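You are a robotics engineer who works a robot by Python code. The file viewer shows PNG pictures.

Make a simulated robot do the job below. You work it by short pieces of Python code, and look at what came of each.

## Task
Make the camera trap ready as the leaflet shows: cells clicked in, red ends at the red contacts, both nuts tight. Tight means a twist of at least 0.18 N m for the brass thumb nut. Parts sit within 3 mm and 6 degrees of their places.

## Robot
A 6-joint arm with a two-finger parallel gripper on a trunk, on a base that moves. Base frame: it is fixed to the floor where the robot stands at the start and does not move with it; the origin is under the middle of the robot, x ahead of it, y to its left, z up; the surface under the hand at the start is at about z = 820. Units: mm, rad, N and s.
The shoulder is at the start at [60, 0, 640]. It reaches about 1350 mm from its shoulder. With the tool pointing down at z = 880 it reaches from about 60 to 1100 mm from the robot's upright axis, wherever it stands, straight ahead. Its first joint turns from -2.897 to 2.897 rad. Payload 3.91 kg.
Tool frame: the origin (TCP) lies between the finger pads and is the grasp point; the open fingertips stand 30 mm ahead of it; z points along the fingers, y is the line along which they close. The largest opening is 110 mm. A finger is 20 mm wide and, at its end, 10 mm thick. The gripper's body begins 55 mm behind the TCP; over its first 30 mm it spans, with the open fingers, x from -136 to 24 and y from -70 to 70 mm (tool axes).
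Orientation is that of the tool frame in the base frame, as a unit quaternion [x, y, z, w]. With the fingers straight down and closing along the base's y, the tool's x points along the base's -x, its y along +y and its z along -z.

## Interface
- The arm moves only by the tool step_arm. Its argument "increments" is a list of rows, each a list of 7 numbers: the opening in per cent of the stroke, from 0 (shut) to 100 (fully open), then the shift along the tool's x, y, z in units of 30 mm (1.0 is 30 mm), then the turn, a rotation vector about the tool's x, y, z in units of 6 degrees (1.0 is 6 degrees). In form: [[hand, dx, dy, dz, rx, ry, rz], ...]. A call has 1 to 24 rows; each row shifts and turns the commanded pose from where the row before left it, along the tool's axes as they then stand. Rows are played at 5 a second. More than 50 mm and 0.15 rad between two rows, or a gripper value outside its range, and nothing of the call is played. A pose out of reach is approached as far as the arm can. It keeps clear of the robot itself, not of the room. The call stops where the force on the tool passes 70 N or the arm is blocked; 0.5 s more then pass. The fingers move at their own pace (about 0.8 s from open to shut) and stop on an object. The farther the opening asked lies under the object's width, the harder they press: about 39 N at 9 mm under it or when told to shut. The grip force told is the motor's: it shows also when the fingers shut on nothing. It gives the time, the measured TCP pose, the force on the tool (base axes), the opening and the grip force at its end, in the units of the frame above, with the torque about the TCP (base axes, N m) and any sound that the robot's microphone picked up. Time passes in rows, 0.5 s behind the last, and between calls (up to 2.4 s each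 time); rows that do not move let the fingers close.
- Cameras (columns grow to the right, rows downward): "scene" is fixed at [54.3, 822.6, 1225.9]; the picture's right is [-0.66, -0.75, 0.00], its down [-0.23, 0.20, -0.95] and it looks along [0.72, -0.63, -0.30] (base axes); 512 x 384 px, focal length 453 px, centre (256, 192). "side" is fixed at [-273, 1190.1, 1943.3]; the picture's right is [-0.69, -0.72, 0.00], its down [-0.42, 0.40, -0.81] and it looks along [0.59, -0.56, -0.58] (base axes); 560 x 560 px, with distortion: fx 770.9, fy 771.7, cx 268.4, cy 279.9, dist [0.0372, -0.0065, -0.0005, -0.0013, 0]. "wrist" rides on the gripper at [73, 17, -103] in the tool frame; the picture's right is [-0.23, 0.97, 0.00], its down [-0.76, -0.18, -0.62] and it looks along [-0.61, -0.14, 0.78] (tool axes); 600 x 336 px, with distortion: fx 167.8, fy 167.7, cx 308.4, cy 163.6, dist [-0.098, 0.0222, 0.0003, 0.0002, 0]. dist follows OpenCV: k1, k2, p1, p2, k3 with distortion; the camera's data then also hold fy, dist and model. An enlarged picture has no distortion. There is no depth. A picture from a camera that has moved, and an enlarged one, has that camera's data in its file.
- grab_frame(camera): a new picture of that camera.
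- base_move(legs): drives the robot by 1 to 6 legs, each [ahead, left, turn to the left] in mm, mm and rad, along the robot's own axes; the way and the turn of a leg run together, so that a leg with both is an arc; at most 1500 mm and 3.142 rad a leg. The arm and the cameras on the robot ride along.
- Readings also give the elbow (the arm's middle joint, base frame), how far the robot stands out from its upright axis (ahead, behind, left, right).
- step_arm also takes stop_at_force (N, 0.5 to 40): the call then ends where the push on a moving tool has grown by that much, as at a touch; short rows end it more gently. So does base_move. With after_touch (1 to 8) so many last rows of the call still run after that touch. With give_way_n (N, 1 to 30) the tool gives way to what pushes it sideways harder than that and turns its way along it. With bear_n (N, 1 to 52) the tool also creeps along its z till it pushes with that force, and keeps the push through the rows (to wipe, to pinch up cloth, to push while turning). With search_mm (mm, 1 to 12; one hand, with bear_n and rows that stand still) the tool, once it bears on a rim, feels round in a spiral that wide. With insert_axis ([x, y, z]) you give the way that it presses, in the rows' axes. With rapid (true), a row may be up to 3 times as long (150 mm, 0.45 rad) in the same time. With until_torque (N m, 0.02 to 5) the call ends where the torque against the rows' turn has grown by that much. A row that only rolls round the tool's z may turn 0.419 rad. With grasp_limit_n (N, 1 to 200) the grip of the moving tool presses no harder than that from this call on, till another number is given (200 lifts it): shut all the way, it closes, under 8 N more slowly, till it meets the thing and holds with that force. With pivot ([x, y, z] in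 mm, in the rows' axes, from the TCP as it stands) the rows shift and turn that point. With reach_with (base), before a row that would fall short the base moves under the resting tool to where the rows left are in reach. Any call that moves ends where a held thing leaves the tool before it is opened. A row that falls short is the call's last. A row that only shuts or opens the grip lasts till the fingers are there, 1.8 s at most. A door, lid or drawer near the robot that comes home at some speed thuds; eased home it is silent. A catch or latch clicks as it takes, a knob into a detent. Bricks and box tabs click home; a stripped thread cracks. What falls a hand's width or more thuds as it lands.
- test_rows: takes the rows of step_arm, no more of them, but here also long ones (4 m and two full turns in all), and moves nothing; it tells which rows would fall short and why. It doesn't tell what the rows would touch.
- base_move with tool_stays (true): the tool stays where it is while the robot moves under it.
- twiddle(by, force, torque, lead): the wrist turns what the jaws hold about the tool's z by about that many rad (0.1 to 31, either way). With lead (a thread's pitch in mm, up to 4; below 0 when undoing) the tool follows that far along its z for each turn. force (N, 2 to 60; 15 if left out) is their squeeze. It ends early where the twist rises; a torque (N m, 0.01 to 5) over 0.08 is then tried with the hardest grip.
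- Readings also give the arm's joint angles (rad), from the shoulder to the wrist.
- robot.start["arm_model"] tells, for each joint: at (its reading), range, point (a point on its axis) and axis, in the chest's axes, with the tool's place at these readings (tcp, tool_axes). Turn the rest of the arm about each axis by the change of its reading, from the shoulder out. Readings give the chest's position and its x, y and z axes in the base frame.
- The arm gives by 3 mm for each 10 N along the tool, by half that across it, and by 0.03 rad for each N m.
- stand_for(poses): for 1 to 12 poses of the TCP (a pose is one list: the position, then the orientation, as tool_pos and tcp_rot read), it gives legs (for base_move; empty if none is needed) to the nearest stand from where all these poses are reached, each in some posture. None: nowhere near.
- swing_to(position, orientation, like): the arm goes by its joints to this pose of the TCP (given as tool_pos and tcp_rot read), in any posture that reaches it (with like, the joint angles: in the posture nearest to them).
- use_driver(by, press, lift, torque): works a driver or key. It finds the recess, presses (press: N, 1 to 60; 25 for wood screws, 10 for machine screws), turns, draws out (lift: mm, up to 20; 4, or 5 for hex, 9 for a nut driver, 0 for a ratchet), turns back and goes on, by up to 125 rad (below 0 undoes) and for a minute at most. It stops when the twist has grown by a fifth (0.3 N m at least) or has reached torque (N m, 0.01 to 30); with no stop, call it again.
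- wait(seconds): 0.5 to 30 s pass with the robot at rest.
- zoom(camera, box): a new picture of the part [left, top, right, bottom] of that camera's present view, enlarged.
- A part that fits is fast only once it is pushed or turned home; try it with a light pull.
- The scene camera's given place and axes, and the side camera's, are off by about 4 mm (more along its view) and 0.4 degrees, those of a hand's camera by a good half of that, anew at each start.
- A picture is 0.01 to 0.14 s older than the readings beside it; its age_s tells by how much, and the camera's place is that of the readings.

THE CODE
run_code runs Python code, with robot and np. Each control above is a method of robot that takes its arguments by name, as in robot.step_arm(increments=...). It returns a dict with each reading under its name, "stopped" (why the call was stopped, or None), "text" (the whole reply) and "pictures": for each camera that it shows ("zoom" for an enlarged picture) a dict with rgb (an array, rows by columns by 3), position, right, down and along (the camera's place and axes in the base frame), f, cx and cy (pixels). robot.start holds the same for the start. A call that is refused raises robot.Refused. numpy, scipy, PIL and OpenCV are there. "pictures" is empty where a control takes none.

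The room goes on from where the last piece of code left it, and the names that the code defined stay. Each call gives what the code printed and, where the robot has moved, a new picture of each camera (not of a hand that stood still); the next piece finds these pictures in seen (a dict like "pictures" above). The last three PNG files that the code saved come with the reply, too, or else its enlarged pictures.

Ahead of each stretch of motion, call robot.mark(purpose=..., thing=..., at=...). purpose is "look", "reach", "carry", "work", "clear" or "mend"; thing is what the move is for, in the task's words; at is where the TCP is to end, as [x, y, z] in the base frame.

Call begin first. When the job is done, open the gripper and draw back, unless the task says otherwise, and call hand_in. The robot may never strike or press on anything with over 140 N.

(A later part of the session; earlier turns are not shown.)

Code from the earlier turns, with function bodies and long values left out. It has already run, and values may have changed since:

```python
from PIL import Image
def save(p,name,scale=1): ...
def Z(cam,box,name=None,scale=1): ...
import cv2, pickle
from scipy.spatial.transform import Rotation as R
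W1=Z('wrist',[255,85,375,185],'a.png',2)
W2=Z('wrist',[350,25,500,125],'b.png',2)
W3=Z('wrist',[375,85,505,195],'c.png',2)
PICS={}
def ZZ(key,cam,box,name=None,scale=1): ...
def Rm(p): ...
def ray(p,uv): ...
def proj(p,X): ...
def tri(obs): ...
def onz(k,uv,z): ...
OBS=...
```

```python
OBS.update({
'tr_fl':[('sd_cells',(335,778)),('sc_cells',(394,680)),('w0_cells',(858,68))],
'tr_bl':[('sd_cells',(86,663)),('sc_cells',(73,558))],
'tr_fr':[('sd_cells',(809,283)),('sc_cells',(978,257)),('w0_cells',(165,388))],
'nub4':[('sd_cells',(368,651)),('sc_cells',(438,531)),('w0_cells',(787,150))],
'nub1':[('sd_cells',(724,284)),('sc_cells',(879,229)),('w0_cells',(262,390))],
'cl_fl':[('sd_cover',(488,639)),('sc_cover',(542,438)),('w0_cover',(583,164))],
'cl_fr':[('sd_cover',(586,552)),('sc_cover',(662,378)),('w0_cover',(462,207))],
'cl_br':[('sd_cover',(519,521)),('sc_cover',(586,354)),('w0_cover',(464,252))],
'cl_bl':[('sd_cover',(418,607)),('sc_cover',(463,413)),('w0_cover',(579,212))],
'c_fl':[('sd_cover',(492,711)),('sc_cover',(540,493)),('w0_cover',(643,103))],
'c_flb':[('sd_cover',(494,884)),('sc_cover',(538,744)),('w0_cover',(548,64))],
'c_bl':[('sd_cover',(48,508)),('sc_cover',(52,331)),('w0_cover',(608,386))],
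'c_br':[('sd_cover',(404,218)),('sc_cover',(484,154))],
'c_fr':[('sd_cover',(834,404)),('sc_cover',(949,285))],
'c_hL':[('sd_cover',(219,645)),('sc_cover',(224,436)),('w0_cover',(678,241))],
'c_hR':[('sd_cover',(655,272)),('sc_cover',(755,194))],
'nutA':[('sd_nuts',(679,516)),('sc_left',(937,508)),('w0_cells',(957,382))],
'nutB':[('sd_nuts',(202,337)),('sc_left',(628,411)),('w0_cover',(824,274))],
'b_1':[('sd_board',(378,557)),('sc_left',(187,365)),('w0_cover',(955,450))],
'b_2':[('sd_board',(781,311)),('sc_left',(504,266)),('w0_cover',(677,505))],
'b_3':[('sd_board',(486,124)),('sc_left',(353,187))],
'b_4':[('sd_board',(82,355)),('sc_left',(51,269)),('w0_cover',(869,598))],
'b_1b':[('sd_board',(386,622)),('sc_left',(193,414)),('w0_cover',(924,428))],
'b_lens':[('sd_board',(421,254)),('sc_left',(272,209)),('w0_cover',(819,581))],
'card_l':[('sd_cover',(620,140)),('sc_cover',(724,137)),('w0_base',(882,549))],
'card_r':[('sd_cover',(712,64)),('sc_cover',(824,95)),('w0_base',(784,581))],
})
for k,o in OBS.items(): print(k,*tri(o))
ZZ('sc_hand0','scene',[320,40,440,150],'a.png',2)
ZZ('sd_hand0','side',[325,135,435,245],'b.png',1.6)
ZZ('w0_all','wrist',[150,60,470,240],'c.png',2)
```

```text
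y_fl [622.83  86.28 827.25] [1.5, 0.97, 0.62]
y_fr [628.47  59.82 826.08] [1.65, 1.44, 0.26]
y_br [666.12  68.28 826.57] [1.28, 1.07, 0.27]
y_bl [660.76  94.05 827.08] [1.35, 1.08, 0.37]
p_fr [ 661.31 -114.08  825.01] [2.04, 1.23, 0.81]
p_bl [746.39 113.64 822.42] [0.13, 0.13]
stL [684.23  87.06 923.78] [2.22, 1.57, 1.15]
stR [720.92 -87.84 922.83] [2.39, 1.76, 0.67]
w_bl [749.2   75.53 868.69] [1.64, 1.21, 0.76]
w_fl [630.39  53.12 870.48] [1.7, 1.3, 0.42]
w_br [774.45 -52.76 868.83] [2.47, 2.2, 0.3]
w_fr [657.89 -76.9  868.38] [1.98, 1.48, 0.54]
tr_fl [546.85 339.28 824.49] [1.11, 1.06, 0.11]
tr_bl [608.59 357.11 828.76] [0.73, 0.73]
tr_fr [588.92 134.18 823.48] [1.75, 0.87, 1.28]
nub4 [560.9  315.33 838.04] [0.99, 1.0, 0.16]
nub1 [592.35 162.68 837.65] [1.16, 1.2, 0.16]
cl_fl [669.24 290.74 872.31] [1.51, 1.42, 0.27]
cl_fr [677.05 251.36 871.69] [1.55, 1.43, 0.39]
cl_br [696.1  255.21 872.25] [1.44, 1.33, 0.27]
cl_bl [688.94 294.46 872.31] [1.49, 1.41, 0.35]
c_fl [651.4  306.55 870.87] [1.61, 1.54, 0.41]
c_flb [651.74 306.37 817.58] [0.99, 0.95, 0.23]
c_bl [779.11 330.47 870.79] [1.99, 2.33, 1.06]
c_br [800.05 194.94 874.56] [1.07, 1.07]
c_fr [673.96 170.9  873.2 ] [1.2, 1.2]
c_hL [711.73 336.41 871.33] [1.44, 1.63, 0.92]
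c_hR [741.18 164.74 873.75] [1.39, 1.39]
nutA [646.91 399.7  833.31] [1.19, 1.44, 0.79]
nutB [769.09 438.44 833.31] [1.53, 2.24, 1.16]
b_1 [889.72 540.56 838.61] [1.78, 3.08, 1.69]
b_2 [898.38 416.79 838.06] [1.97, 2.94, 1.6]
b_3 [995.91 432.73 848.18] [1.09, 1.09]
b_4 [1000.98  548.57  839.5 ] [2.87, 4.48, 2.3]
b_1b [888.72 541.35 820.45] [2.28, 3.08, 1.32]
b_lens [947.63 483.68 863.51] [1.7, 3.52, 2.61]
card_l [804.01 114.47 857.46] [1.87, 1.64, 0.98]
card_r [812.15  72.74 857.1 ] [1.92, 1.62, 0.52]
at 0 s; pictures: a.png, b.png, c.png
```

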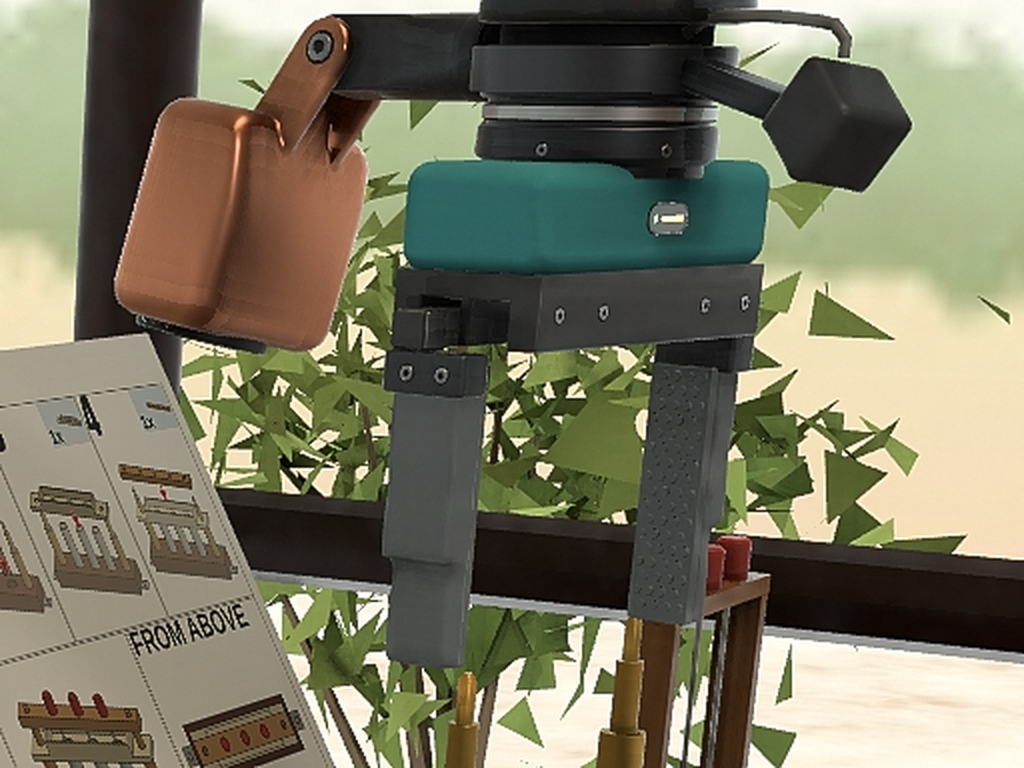

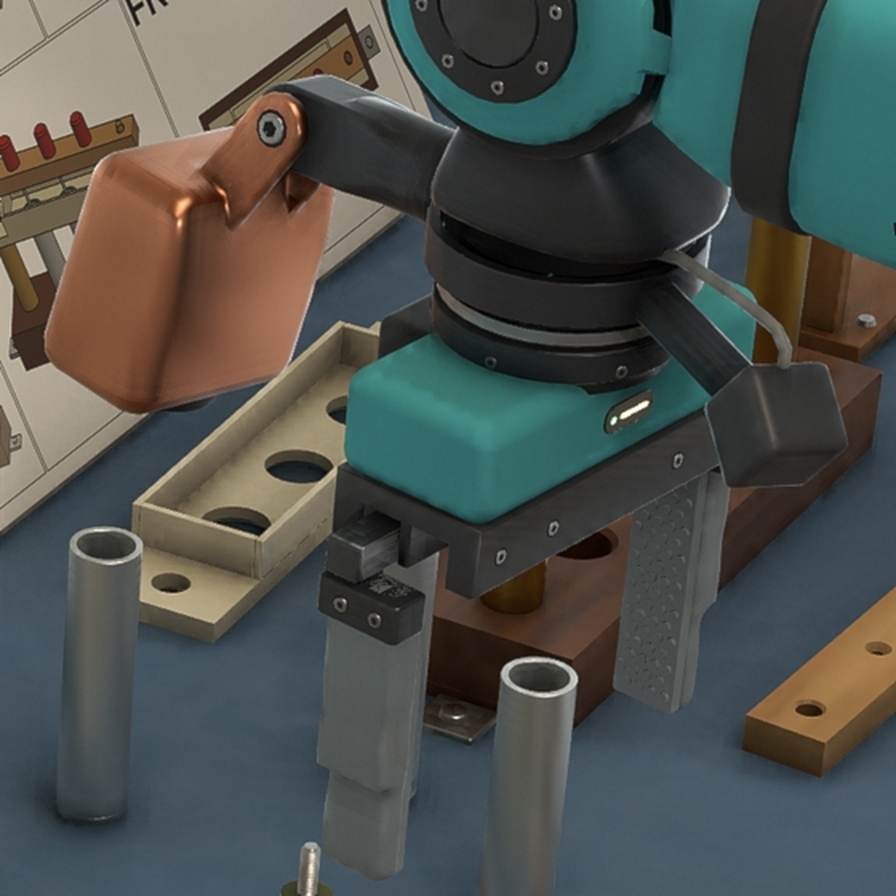

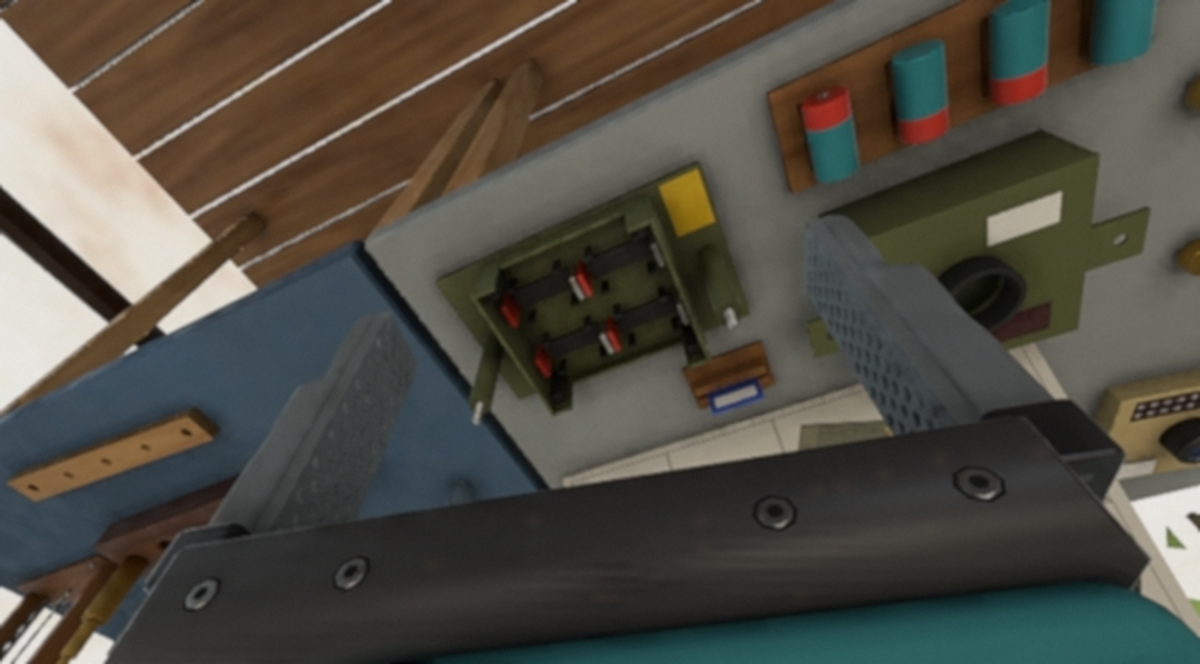

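```python
from scipy.optimize import least_squares
print(repr(robot.start['tool_pos']),repr(robot.start['tcp_rot']), [float(x) for x in robot.start['tcp_rot']])
ST=robot.start
def tpose(r): return np.array(r['tool_pos'],float),R.from_quat(r['tcp_rot']).as_matrix()
tp,tR=tpose(ST)
w=ST['pictures']['wrist']
print(tR.T@(w['position']-tp)); 
with np.printoptions(precision=4): print(tR.T@Rm(w))
for k in PICS: PICS[k]['tool']=(tp,tR); PICS[k]['pos0']=np.array(PICS[k]['position'],float); PICS[k]['R0']=Rm(PICS[k])
CORR={c:np.zeros(6) for c in ('scene','side','wrist')}
def campose(p,corr=None):
    c=(corr or CORR)[p['cam']]
    return p['pos0']+p['R0']@c[:3], p['R0']@R.from_rotvec(c[3:]*1e-3).as_matrix()
def ray(p,uv):
    s=p.get('scale',1); u,v=uv[0]/s,uv[1]/s; o,M=campose(p)
    d=M@np.array([(u-p['cx'])/p['f'],(v-p['cy'])/p['f'],1.0]); return o,d/np.linalg.norm(d)
def proj(p,X,corr=None):
    o,M=campose(p,corr); X=np.atleast_2d(X); c=(X-o)@M; s=p.get('scale',1)
    return np.c_[(p['f']*c[:,0]/c[:,2]+p['cx'])*s,(p['f']*c[:,1]/c[:,2]+p['cy'])*s]
def ZZ(key,cam,box,name=None,scale=1):
    p=dict(robot.zoom(camera=cam,box=box)['pictures']['zoom']); p['scale']=scale; p['cam']=cam
    p['tool']=tpose(ST); p['pos0']=np.array(p['position'],float); p['R0']=Rm(p)
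    PICS[key]=p
    if name: save(p,name,scale)
    return p
TOBS={'s1':[('sc_hand0',(560,316)),('sd_hand0',(501,557)),('w0_all',(979,483))],
's2':[('sc_hand0',(604,313)),('sd_hand0',(554,528)),('w0_all',(774,512))],
's3':[('sc_hand0',(706,306)),('sd_hand0',(678,460)),('w0_all',(351,573))],
's4':[('sc_hand0',(745,302)),('w0_all',(201,594))]}
for k,o in TOBS.items():
    X,e=tri(o); print(k,tR.T@(X-tp),e)
LEVELS=[['y_fl','y_fr','y_br','y_bl'],['stL','stR'],['w_bl','w_fl','w_br','w_fr'],['tr_fl','tr_bl','tr_fr'],['nub1','nub4'],['cl_fl','cl_fr','cl_br','cl_bl'],['c_fl','c_bl','c_br','c_fr','c_hL','c_hR'],['nutA','nutB'],['b_1','b_2','b_3','b_4'],['card_l','card_r'],['c_flb','b_1b'],['p_fr','p_bl']]
def BA(verbose=True):
    keys=list(OBS); X0=np.array([tri(OBS[k])[0] for k in keys]); idx={k:i for i,k in enumerate(keys)}
    x0=np.r_[CORR['scene'],CORR['side'],CORR['wrist'],[20,50,28,-66],X0.ravel()]
    def unpack(x): return {'scene':x[:6],'side':x[6:12],'wrist':x[12:18]},x[18:22],x[22:].reshape(-1,3)
    def res(x):
        c,s,X=unpack(x); r=[]
        for cam,sg in(('scene',1),('side',1),('wrist',.55)): r+=list(c[cam]/(np.array([3,3,5,5,5,5])*sg))
        for k in keys:
            for pk,uv in OBS[k]: r+=list((proj(PICS[pk],X[idx[k]],c)[0]-uv)/1.5)
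        S={'s1':(s[0],s[1],s[3]),'s2':(s[0],s[2],s[3]),'s3':(s[0],-s[2],s[3]),'s4':(s[0],-s[1],s[3])}
        for k,o in TOBS.items():
            for pk,uv in o:
                a,B=PICS[pk]['tool']; r+=list((proj(PICS[pk],a+B@np.array(S[k]),c)[0]-uv)/1.5)
        for L in LEVELS:
            z=np.array([X[idx[k],2] for k in L]); r+=list((z-z.mean())/0.2)
        return np.array(r)
    sol=least_squares(res,x0,loss='soft_l1'); c,s,X=unpack(sol.x)
    for k in c: CORR[k]=c[k].copy()
    P={k:X[idx[k]] for k in keys}
    if verbose:
        print('cost',sol.cost,len(sol.fun),c,s)
        for k in keys: print(k,P[k],[round(float(np.linalg.norm(proj(PICS[pk],P[k])[0]-uv)),1) for pk,uv in OBS[k]])
    return P
P=BA()
```

```text
[564.7, 29.5, 1101.4] [0.0, 1.0, 0.001, 0.0] [0.0, 1.0, 0.001, 0.0]
[  72.8    17.1  -100.57]
[[-0.2285 -0.7619 -0.606 ]
 [ 0.9735 -0.1783 -0.1429]
 [ 0.0009 -0.6226  0.7825]]
s1 [ 22.6   45.61 -61.16] [3.0, 2.63, 1.52]
s2 [ 22.8   25.05 -61.23] [3.0, 2.54, 1.55]
s3 [ 23.32 -24.34 -61.43] [3.41, 2.47, 1.77]
s4 [ 23.7  -46.3  -61.57] [2.36, 2.36]
cost 42.300546945170254 293 {'scene': array([ -2.22,   0.35,   3.7 ,  -0.16,   2.44, -10.57]), 'side': array([-1.42, -1.94, -0.2 , -0.22,  2.52, -0.51]), 'wrist': array([-0.32, -1.08, -1.38, -2.75,  1.58, -1.65])} [ 22.66  45.9   25.16 -62.42]
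y_fl [621.27  85.74 829.57] [0.8, 1.0, 1.2]
y_fr [626.24  59.96 829.4 ] [1.3, 1.1, 1.6]
y_br [663.9   68.26 829.45] [1.4, 0.7, 1.2]
y_bl [658.84  93.69 829.51] [0.6, 0.4, 0.5]
p_fr [ 659.55 -113.83  828.19] [0.9, 0.9, 1.5]
p_bl [741.89 113.8  828.06] [3.2, 1.7]
stL [683.17  86.77 925.72] [0.8, 1.0, 5.1]
stR [719.04 -87.06 925.7 ] [1.1, 0.2, 1.9]
w_bl [746.51  76.09 871.84] [0.6, 3.4, 2.1]
w_fl [629.1   52.58 872.12] [4.2, 1.3, 2.2]
w_br [771.91 -51.88 871.92] [1.7, 3.4, 0.5]
w_fr [655.67 -75.92 871.94] [1.2, 0.7, 0.6]
tr_fl [545.17 338.07 826.24] [1.5, 1.4, 0.4]
tr_bl [610.75 352.29 826.29] [0.6, 0.6]
tr_fr [587.42 133.92 826.27] [0.7, 1.2, 3.7]
nub4 [559.25 314.27 839.78] [0.1, 0.5, 0.8]
nub1 [590.71 161.93 839.82] [0.4, 0.4, 1.4]
cl_fl [667.32 290.03 873.67] [0.8, 0.9, 0.8]
cl_fr [674.97 250.92 873.54] [0.5, 0.6, 0.8]
cl_br [694.09 254.61 873.66] [0.6, 0.3, 1.2]
cl_bl [686.94 293.79 873.65] [1.0, 0.9, 0.6]
c_fl [649.5  305.84 872.41] [1.1, 0.7, 0.4]
c_flb [649.43 305.6  819.64] [0.7, 1.9, 1.3]
c_bl [776.5  330.07 872.37] [1.9, 0.9, 1.7]
c_br [802.51 190.12 872.41] [1.0, 1.0]
c_fr [675.24 166.98 872.42] [0.2, 0.2]
c_hL [709.82 335.69 872.49] [0.8, 0.6, 1.4]
c_hR [742.92 160.4  872.42] [0.5, 0.4]
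nutA [644.87 398.65 834.62] [0.4, 0.7, 1.1]
nutB [766.3  437.45 834.55] [0.4, 0.8, 0.6]
b_1 [886.31 539.32 839.38] [0.8, 1.4, 0.1]
b_2 [894.94 416.13 839.33] [0.6, 0.3, 1.0]
b_3 [1005.64  424.37  839.42] [0.9, 2.7]
b_4 [997.31 547.53 839.43] [0.8, 2.4, 1.0]
b_1b [886.25 539.7  819.91] [0.2, 1.7, 4.8]
b_lens [944.94 482.69 864.18] [1.3, 1.0, 2.5]
card_l [801.83 114.3  859.34] [0.3, 0.5, 0.8]
card_r [809.58  72.88 859.29] [0.5, 0.9, 0.8]
at 0 s; pictures: none, as the robot has not moved
```

```python
def Rz(a): return R.from_rotvec([0,0,a]).as_matrix()
B0=np.array([700.95,0.0,0]); BA_=np.radians(11.58)
def toB(X): return (np.asarray(X)-B0)@Rz(BA_)
def frB(x): return np.asarray(x,float)@Rz(BA_).T+B0
for k in ['stL','stR','w_bl','w_fl','w_br','w_fr','p_fr','p_bl','y_fl']: print(k,toB(P[k]))
T={'RBred':[('sd_base',(480,322)),('sc_base',(502,353)),('w0_base',(455,494))],
'RFred':[('sd_base',(652,385)),('sc_base',(673,390)),('w0_base',(391,396))],
'MBred':[('sd_base',(363,429)),('sc_base',(398,411)),('w0_base',(593,444))],
'MBgrey':[('sd_base',(374,419)),('sc_base',(407,404)),('w0_base',(580,447))],
'MFred':[('sd_base',(537,495)),('sc_base',(571,452)),('w0_base',(536,338))],
'MFgrey':[('sd_base',(548,485)),('sc_base',(582,446)),('w0_base',(523,341))],
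'p1':[('sd_base',(412,339)),('sc_base',(436,372))],
'p2':[('sd_base',(509,375)),('sc_base',(533,395))],
'p3':[('sd_base',(441,440)),('sc_base',(472,429))],
'p4':[('sd_base',(583,402)),('sc_base',(606,411))],
'p5':[('sd_base',(683,440)),('sc_base',(707,434))],
'p6':[('sd_base',(616,507)),('sc_base',(648,471))],
'ledgeBR':[('sd_base',(396,258)),('sc_base',(420,300))],
'postLtop':[('sd_base',(287,447)),('sc_base',(332,310))],
'postRtop':[('sd_base',(638,121)),('sc_base',(650,153))],
'bedRB':[('sd_base',(497,401)),('sc_base',(518,430))],
'bedRF':[('sd_base',(668,465)),('sc_base',(689,469))],
'lowwall':[('sd_base',(747,490)),('sc_base',(770,474))],
}
for k,o in T.items():
    X,e=tri(o); print(k,toB(X),e)
print('LFgrey',toB(onz('w0_base',(680,280),855)),toB(onz('w0_base',(728,394),855)))
# the hand's side box
for o in ([('sc_hand0',(120,300)),('sd_hand0',(50,360))],[('sc_hand0',(210,333)),('sd_hand0',(135,412))],[('sc_hand0',(320,345)),('sd_hand0',(285,372))],[('sc_hand0',(236,122)),('sd_hand0',(183,203))],[('sc_hand0',(318,46)),('sd_hand0',(271,128))],
          [('sc_hand0',(389,662)),('sd_hand0',(324,852))],[('sc_hand0',(452,667)),('sd_hand0',(382,879))],[('sc_hand0',(631,615)),('sd_hand0',(614,688))],[('sc_hand0',(682,623)),('sd_hand0',(668,712))],[('sc_hand0',(446,563)),('sd_hand0',(386,791))],[('sc_hand0',(538,350)),('sd_hand0',(472,597))]):
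    X,e=tri(o); print(tR.T@(X-tp),e)
```

```text
stL [ -0.    88.57 925.72]
stR [  0.24 -88.92 925.7 ]
w_bl [ 59.91  65.39 871.84]
w_fl [-59.84  65.93 872.12]
w_br [ 59.1  -65.07 871.92]
w_fr [-59.6  -65.29 871.94]
p_fr [ -63.4  -103.2   828.19]
p_bl [ 62.95 103.26 828.06]
y_fl [-60.84  99.99 829.57]
RBred [ 26.58 -59.03 851.77] [0.32, 0.23, 0.13]
RFred [-25.29 -58.95 852.27] [0.45, 0.29, 0.2]
MBred [ 26.66   1.73 852.06] [0.05, 0.53, 0.58]
MBgrey [ 26.27  -3.32 852.42] [0.04, 0.04, 0.01]
MFred [-24.77   1.4  851.96] [0.12, 0.23, 0.36]
MFgrey [-25.56  -3.32 852.45] [0.16, 0.22, 0.07]
p1 [ 41.42 -48.99 845.8 ] [0.21, 0.21]
p2 [ 11.94 -49.84 845.32] [0.12, 0.12]
p3 [ 11.6 -13.5 845.7] [0.09, 0.09]
p4 [-10.39 -49.59 845.72] [0.07, 0.07]
p5 [-40.58 -48.75 846.19] [0.11, 0.11]
p6 [-40.54 -12.91 846.04] [0.05, 0.05]
ledgeBR [ 52.47 -57.81 862.6 ] [0.14, 0.14]
postLtop [ -0.36  89.51 908.78] [0.02, 0.02]
postRtop [  0.34 -89.03 908.55] [0.08, 0.08]
bedRB [ 17.28 -53.72 832.61] [0.21, 0.21]
bedRF [-34.77 -52.75 833.52] [0.13, 0.13]
lowwall [-60.87 -46.17 840.13] [0.28, 0.28]
LFgrey [-25.48  57.7  855.  ] [ 25.81  57.78 855.  ]
[-130.23   43.73  -57.32] [0.13, 0.13]
[-103.86   36.22  -49.22] [1.77, 1.77]
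[-99.99 -16.24 -43.5 ] [0.73, 0.73]
[-101.05   29.94 -108.95] [0.78, 0.78]
[ -85.91   14.6  -130.26] [0.31, 0.31]
[-10.75  62.49  32.71] [0.27, 0.27]
[10.11 63.7  30.88] [0.73, 0.73]
[ -8.63 -54.77  31.03] [0.27, 0.27]
[  8.41 -55.68  31.33] [0.12, 0.12]
[ 9.65 67.44  2.57] [0.77, 0.77]
[ 22.1   54.59 -53.93] [0.39, 0.39]
at 0 s; pictures: none, as the robot has not moved
```

```python
from scipy.ndimage import map_coordinates, gaussian_filter
from scipy.spatial import ConvexHull
def circ(c,ax,r,n=72,e1=None):
    ax=np.asarray(ax,float); ax=ax/np.linalg.norm(ax)
    if e1 is None:
        e1=np.cross(ax,[0,0,1.]) if abs(ax[2])<.9 else np.cross([0,1.,0],ax)
    e1=e1/np.linalg.norm(e1); e2=np.cross(ax,e1); t=np.linspace(0,2*np.pi,n,endpoint=False)
    return np.asarray(c)+r*(np.outer(np.cos(t),e1)+np.outer(np.sin(t),e2))
def overlay(k,curves,name,crop=None,mag=1,pts=None):
    p=PICS[k]; s=p['scale']*mag
    im=np.array(Image.fromarray(p['rgb']).resize((int(p['rgb'].shape[1]*s),int(p['rgb'].shape[0]*s)),Image.LANCZOS))
    im=(255*(im/255.)**0.75).astype(np.uint8)
    for c in curves:
        c=np.asarray(c); uv=(proj(p,c) if c.shape[1]==3 else c)*mag-0.5
        cv2.polylines(im,[np.round(uv*16).astype(np.int32)],len(uv)>2,(255,0,255),1,cv2.LINE_AA,4)
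    if pts is not None:
        for q in pts: cv2.circle(im,tuple(np.round(np.array(q)*mag-.5).astype(int)),1,(0,255,0),-1)
    if crop: im=im[int(crop[1]*mag):int(crop[3]*mag),int(crop[0]*mag):int(crop[2]*mag)]
    Image.fromarray(im).save(name)
def hull2(p,X,corr=None):
    uv=proj(p,X,corr); return uv[ConvexHull(uv).vertices]
def sdist(poly,q,closed=True):
    a=poly if closed else poly[:-1]; b=np.roll(poly,-1,0) if closed else poly[1:]; d=b-a; L=np.maximum((d**2).sum(1),1e-9)
    w=q[:,None]-a[None]; t=np.clip((w*d).sum(2)/L,0,1); e=w-t[...,None]*d; D=np.linalg.norm(e,axis=2); i=D.argmin(1); j=np.arange(len(q))
    return D[j,i]*np.sign(d[i,1]*w[j,i,0]-d[i,0]*w[j,i,1])
def findedges(p,poly,rng=6,step=5,closed=True,minc=4):
    s=p['scale']
    if 'sm' not in p: p['sm']=gaussian_filter(255*(p['rgb']/255.)**0.8,(0.8,0.8,0))
    im=p['sm']; H,W=im.shape[:2]
    pl=np.vstack([poly,poly[:1]]) if closed else poly
    seg=np.diff(pl,axis=0); L=np.linalg.norm(seg,axis=1); cs=np.r_[0,np.cumsum(L)]
    out=[]; off=np.arange(-rng,rng+.01,.25)
    for t in np.arange(step/2,cs[-1],step):
        i=min(np.searchsorted(cs,t)-1,len(L)-1); d=seg[i]/L[i]; q=pl[i]+d*(t-cs[i]); n=np.array([d[1],-d[0]])
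        if not(rng+2<q[0]<W*s-rng-2 and rng+2<q[1]<H*s-rng-2): continue
        prof=0
        for a in(-1.5,0,1.5):
            Q=(q+a*d+off[:,None]*n)/s-.5
            prof=prof+np.stack([map_coordinates(im[...,c],[Q[:,1],Q[:,0]],order=1) for c in range(3)],1)/3
        g=np.linalg.norm(np.gradient(gaussian_filter(prof,(2,0),mode='nearest'),axis=0),axis=1)*4*s
        j=g.argmax()
        if 1<j<len(g)-2 and g[j]>minc: out.append(q+off[j]*n)
    return np.array(out).reshape(-1,2)
def fit(model,x0,keys,rngs=(10,6,4),prior=None,verbose=True,minc=4):
    # model(x,key) -> list of (2D polyline, closed)
    x=np.array(x0,float)
    for rg in rngs:
        E={k:[findedges(PICS[k],c,rg,closed=cl,minc=minc) for c,cl in model(x,k)] for k in keys}
        def res(x):
            r=[sdist(c,e,cl) for k in keys for (c,cl),e in zip(model(x,k),E[k]) if len(e)]
            if prior is not None: r.append((x-np.array(x0))/np.array(prior))
            return np.concatenate(r)
        sol=least_squares(res,x,loss='cauchy',f_scale=1.0,diff_step=None); x=sol.x
    if verbose: print('fit',x,'n',len(sol.fun),'med',round(float(np.median(abs(sol.fun))),2))
    return x,E
def cellpts(x):
    a=np.radians(x[3]); ax=np.array([np.cos(a),np.sin(a),0]); c=np.array(x[:3])
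    return np.vstack([circ(c+ax*s*(x[4]/2-d),ax,x[5]/2-e,48) for s in(1,-1) for d,e in((0,.7),(.7,0))])
U=np.array([np.cos(np.radians(11.66)),np.sin(np.radians(11.66)),0]); V=np.cross([0,0,1],U)
CELL=[]
for i in range(4):
    c=P['nub1']+(P['nub4']-P['nub1'])*i/3+U*26.5
    x,E=fit(lambda x,k:[(hull2(PICS[k],cellpts(x)),True)],[*c,11.66,50,26],['sd_cells','sc_cells','w0_cells'])
    CELL.append(x)
overlay('sd_cells',[hull2(PICS['sd_cells'],cellpts(x)) for x in CELL],'a.png')
overlay('w0_cells',[hull2(PICS['w0_cells'],cellpts(x)) for x in CELL],'b.png')
ZZ('sc_lf','scene',[135,95,305,250],None,1.5); ZZ('sd_lf','side',[145,140,315,330],None,1.5)
for n,o in {'lf_TL':[('sc_lf',(87,81)),('sd_lf',(70,319))],'lf_TR':[('sc_lf',(527,25)),('sd_lf',(555,14))],'lf_BR':[('sc_lf',(674,384)),('sd_lf',(763,470))],'lf_BL':[('sc_lf',(288,557)),('sd_lf',(337,823))],'tube':[('sc_base',(872,22)),('sd_hand0',(539,676))]}.items():
    X,e=tri(o); P[n]=X; print(n,X,toB(X),e)
for uv in ((397,245),(700,243),(850,335)): print('tube foot',toB(onz('sc_base',uv,820)))
```

```text
fit [615.61 167.31 840.22  11.67  48.26  25.59] n 356 med 0.55
fit [603.51 217.68 840.14  11.76  48.45  25.82] n 375 med 0.47
fit [593.08 268.54 839.93  11.8   48.18  26.12] n 393 med 0.29
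fit [584.33 319.61 839.86  11.82  48.24  25.89] n 413 med 0.54
lf_TL [ 957.52  362.67 1083.15] [ 324.15  303.78 1083.15] [0.31, 0.31]
lf_TR [1044.61  -52.42 1080.87] [ 326.14 -120.34 1080.87] [2.34, 2.34]
lf_BR [901.67 -84.91 818.93] [ 179.59 -123.47  818.93] [0.38, 0.38]
lf_BL [821.5  322.23 819.14] [182.78 291.47 819.14] [1.74, 1.74]
tube [ 739.74 -222.07  920.3 ] [  -6.58 -225.33  920.3 ] [0.33, 0.33]
tube foot [ 147.63 -221.48  820.  ]
tube foot [  70.21 -287.23  820.  ]
tube foot [  -7.53 -228.04  820.  ]
at 0 s; pictures: a.png, b.png
```

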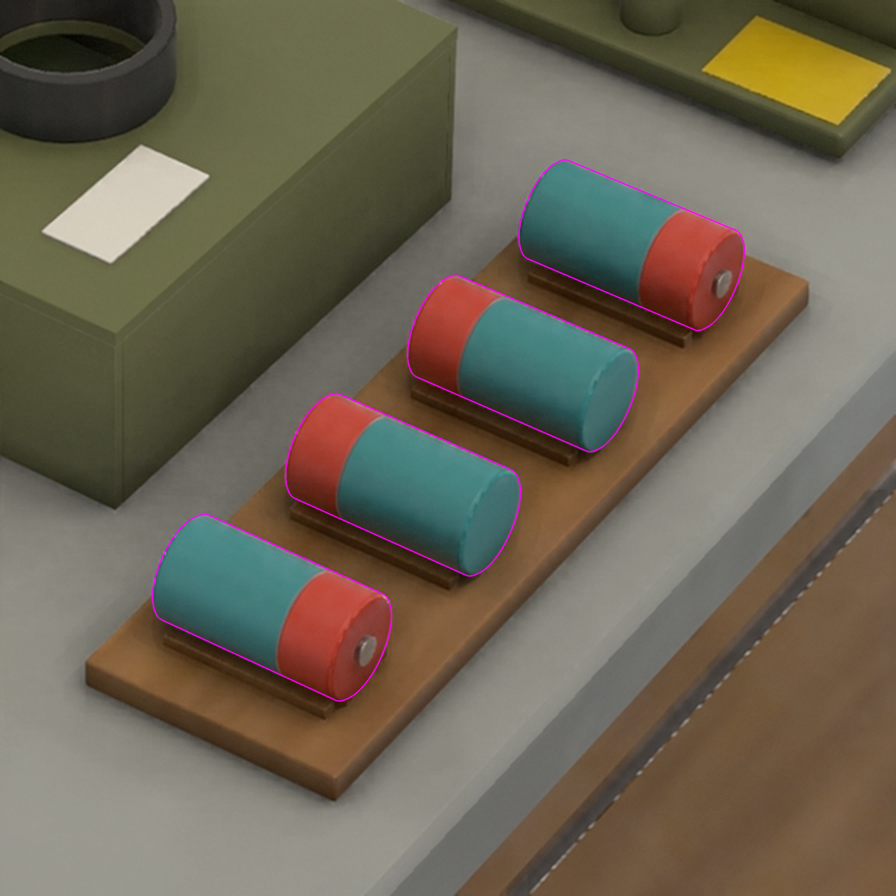

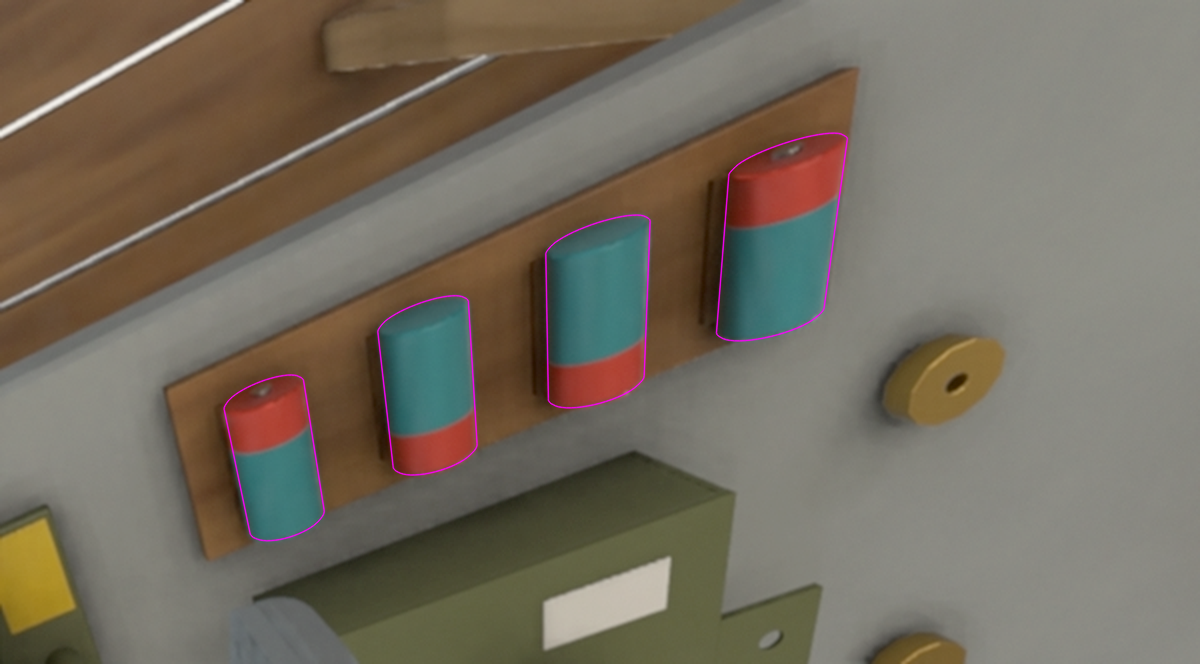

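```python
from scipy.interpolate import PchipInterpolator
def Rt(yaw):  # yaw in degrees: direction in which the side box (tool -x) points; fingers down
    a=np.radians(yaw); c,s=np.cos(a),np.sin(a); return np.array([[-c,-s,0],[-s,c,0],[0,0,-1.]])
def yawof(M): return np.degrees(np.arctan2(-M[1,0],-M[0,0]))
CMD={'p':tp.copy(),'yaw':0.0,'R':tR.copy(),'o':110.0}
LOG=[]
def report(r):
    global ST
    ST=r; LOG.append(r['text']); p,M=tpose(r)
    print('t',r['t'],'stop',r['stopped'],'| pos',p,'B',toB(p),'yaw %.2f'%yawof(M),'tilt(mrad)',M[:2,2]*1e3,'| F',r['wrist_force'],'T',r['wrist_torque'],'| w',r['gripper_width'],'g',r['grip_force'],'| err',p-CMD['p'])
    for l in r['text'].split('\n'):
        if not l.startswith(('t:','tool_pos','tcp_rot','wrist_force','wrist_torque','gripper_width','grip_force','elbow','robot x','stands out','chest','joint')): print('   ',l)
def rows_from(poses):
    p,M=CMD['p'].copy(),CMD['R'].copy(); rows=[]
    for q,N,o in poses:
        rows.append([float(np.clip(o/1.1,0,100)),*(M.T@(q-p)/30),*(R.from_matrix(M.T@N).as_rotvec()/np.radians(6))]); p,M=q,N
    return [[float(v) for v in r] for r in rows]
def plan(wps,v=40,w=8.0,n=None,ease=.25):
    K=np.array([[*CMD['p'],CMD['yaw'],CMD['o']]]+[[*q,y,o] for q,y,o in wps],float)
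    d=np.diff(K,axis=0); m=np.maximum(np.maximum(np.linalg.norm(d[:,:3],axis=1)/v,abs(d[:,3])/w),1e-3)
    cs=np.r_[0,np.cumsum(m)]; f=PchipInterpolator(cs,K); s=np.linspace(0,cs[-1],600); Q=f(s); dq=np.diff(Q,axis=0)
    mm=np.r_[0,np.cumsum(np.maximum(np.maximum(np.linalg.norm(dq[:,:3],axis=1)/v,abs(dq[:,3])/w),1e-9))]
    if n is None: n=max(2,int(np.ceil(mm[-1]/(1-ease))))
    t=(np.arange(n)+.5)/n; sp=np.minimum(1,np.minimum(t,1-t)/ease) if ease>0 else np.ones(n); tt=np.cumsum(sp)/sp.sum()*mm[-1]
    return f(np.interp(tt,mm,s))
def play(Q,hold=0,test=False,**kw):
    Q=np.vstack([Q]+[Q[-1:]]*hold)
    for i in range(0,len(Q),24):
        C=Q[i:i+24]; rows=rows_from([(q[:3],Rt(q[3]),q[4]) for q in C])
        if test: print(len(Q),robot.test_rows(increments=rows)['text']); return
        r=robot.step_arm(increments=rows,**kw)
        q=C[-1]; CMD.update(p=q[:3].copy(),yaw=q[3],R=Rt(q[3]),o=q[4]); report(r)
        if r['stopped']: resync(); break
    return r
def resync():
    p,M=tpose(ST); y=yawof(M); y+=360*np.round((CMD['yaw']-y)/360); CMD.update(p=p,R=M,yaw=y)
c1=CELL[0][:3]-U*0.3
Q=plan([([c1[0]-2,c1[1]-6,965],11.7,50),([c1[0],c1[1],915],11.7,44)]); print(len(Q)); play(Q,test=True)
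robot.mark(purpose='reach',thing='first cell',at=[float(c1[0]),float(c1[1]),863.5])
r=play(Q)
print(r['text'])
w=r['pictures']['wrist']; a,M=tpose(r); print(M.T@(w['position']-a))
```

```text
9
9 every row is in reach
t 3.2 stop None | pos [611.9 165.5 915.3] B [-54.02 180.01 915.3 ] yaw 11.48 tilt(mrad) [ 4.38 -3.58] | F [0.0, -0.1, 0.1] T [0.01, 0.02, 0.0] | w 43.6 g 0.1 | err [-3.42 -1.75  0.3 ]
t: 3.2
tool_pos: [611.9, 165.5, 915.3]
tcp_rot: [-0.1, 0.995, -0.002, 0.002]
wrist_force: [0.0, -0.1, 0.1]
wrist_torque: [0.01, 0.02, 0.0]
gripper_width: 43.6
grip_force: 0.1
joint angles: [-0.293, -0.019, 0.0, 1.878, -0.003, 1.278, 0.094]
elbow: [93.7, 9.7, 1238.2]
joints allow a turn about the tool's z of: [2.793, -2.967]
robot x, y, heading: [-0.7, 1.7, 0.004]
stands out: [751.0, 305.0, 305.0, 305.0]
chest position: [62.0, 1.0, 639.1]
chest axes: [[1.0, 0.0, -0.0028], [0.0, 1.0, -0.0006], [0.0028, 0.0006, 1.0]]
Traceback (most recent call last):
  File "code11", line 43, in <module>
    w=r['pictures']['wrist']; a,M=tpose(r); print(M.T@(w['position']-a))
      ~~~~~~~~~~~~~^^^^^^^^^
KeyError: 'wrist'
at 3 s; pictures: scene, wrist, side
```

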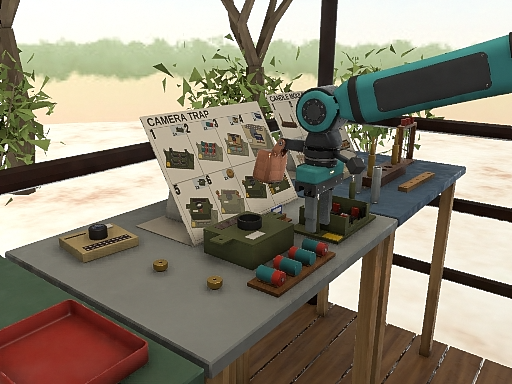

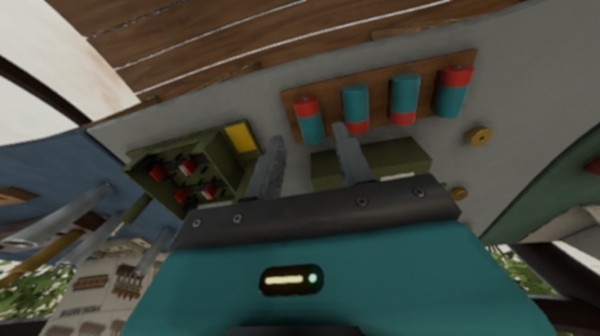

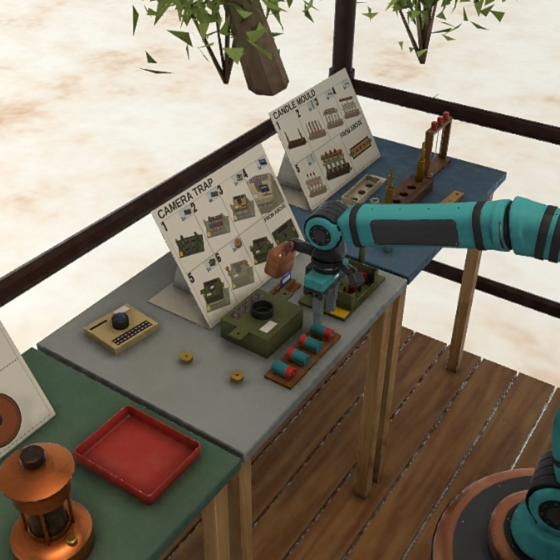

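```python
w=seen['wrist']; a,M=tpose(ST); print(w['position'],M.T@(w['position']-a))
with np.printoptions(precision=4): print(M.T@Rm(w))
g=robot.grab_frame(camera='wrist'); print(g['text'], g.keys())
ZZ('w1_cells','wrist',[270,45,430,150],'a.png',2)
ZZ('w1_base','wrist',[115,110,275,235],'b.png',2)
ZZ('sc_hand1','scene',[245,130,385,260],'c.png',2)
ZZ('sd_hand1','side',[260,225,380,345],None,1.6)
ZZ('w1_all','wrist',[150,60,470,240],None,2)
ZZ('w1_left','wrist',[380,40,540,210],None,2)
```

```text
[ 537.5  168.4 1015.9] [  71.97   17.21 -100.93]
[[-0.2276 -0.7623 -0.6059]
 [ 0.9738 -0.1785 -0.1412]
 [-0.0005 -0.6221  0.7829]]
taken dict_keys(['stopped', 'text', 'taken', 'pictures'])
at 3 s; pictures: a.png, b.png, c.png
```

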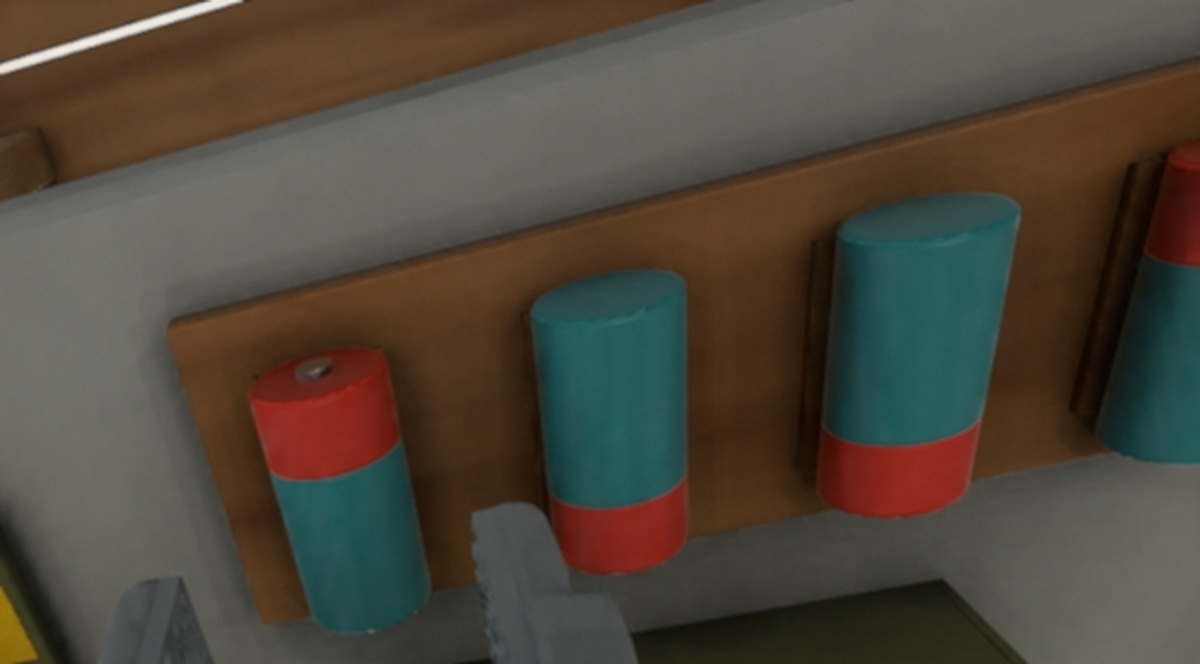

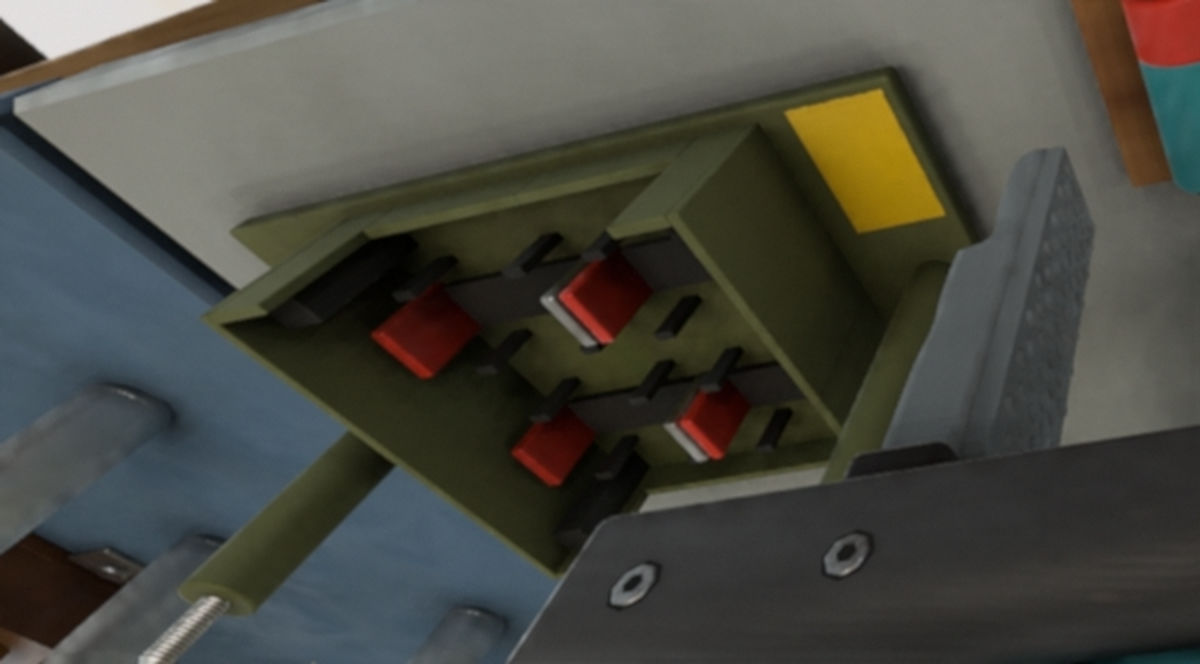

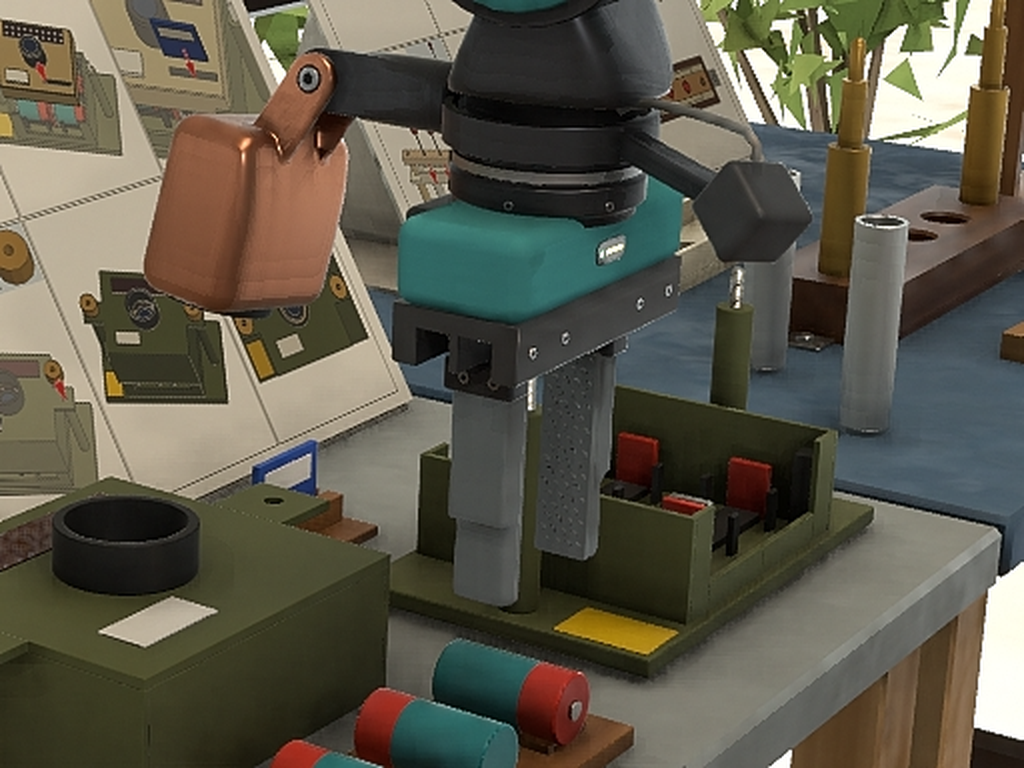

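```python
w0=robot.start['pictures']['wrist']; MT_p=tR.T@(w0['position']-tp); MT_R=tR.T@Rm(w0)
def toolnow():
    w=robot.grab_frame(camera='wrist')['pictures']['wrist']; M=Rm(w)@MT_R.T; return w['position']-M@MT_p,M
a,M=toolnow(); print(a,yawof(M),M[:2,2]*1e3)
for k in PICS:
    if k.startswith('w1') or k.endswith('hand1'): PICS[k]['tool']=(a,M)
def ZZ(key,cam,box,name=None,scale=1):
    p=dict(robot.zoom(camera=cam,box=box)['pictures']['zoom']); p['scale']=scale; p['cam']=cam
    p['tool']=toolnow(); p['pos0']=np.array(p['position'],float); p['R0']=Rm(p)
    PICS[key]=p
    if name: save(p,name,scale)
    return p
new={'y_fl':('w1_base',(881,89)),'y_fr':('w1_base',(784,112)),'y_br':('w1_base',(858,234)),'y_bl':('w1_base',(945,216)),'w_fr':('w1_base',(202,319)),'w_fl':('w1_base',(674,212)),'p_fr':('w1_base',(231,233)),
'nub1':('w1_cells',(313,368)),'tr_fr':('w1_cells',(168,327)),'c_flb':('w1_cells',(942,579))}
for k,(pk,uv) in new.items(): print(k,proj(PICS[pk],P[k])[0]-uv)
for pk,uv,S in [('sc_hand1',(533,353),(22.66,45.9,-62.42)),('sc_hand1',(566,339),(22.66,25.16,-62.42)),('sc_hand1',(640,303),(22.66,-25.16,-62.42)),('sc_hand1',(669,291),(22.66,-45.9,-62.42)),('w1_base',(847,554),(22.66,-25.16,-62.42)),('w1_base',(634,585),(22.66,-45.9,-62.42))]:
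    print(pk,proj(PICS[pk],a+M@np.array(S))[0]-uv)
save(PICS['sd_hand1'],'a.png',1.6); save(PICS['w1_left'],'b.png',2)
overlay('w1_cells',[hull2(PICS['w1_cells'],cellpts(x)) for x in CELL],'c.png')
```

```text
[612.63 165.98 915.62] 11.533547142614037 [ 3.79 -2.15]
y_fl [-3.67  0.37]
y_fr [-0.82 -2.49]
y_br [-0.06 -4.44]
y_bl [-2.73 -2.96]
w_fr [-4.47 -4.07]
w_fl [0.75 0.23]
p_fr [-2.73 -5.33]
nub1 [-0.82 -4.48]
tr_fr [-2.95 -0.3 ]
c_flb [2.29 0.01]
sc_hand1 [-1.55  2.27]
sc_hand1 [-1.97  1.11]
sc_hand1 [-1.72  2.55]
sc_hand1 [-1.95  1.16]
w1_base [-0.74 -0.92]
w1_base [-1.12 -1.88]
at 3 s; pictures: a.png, b.png, c.png
```

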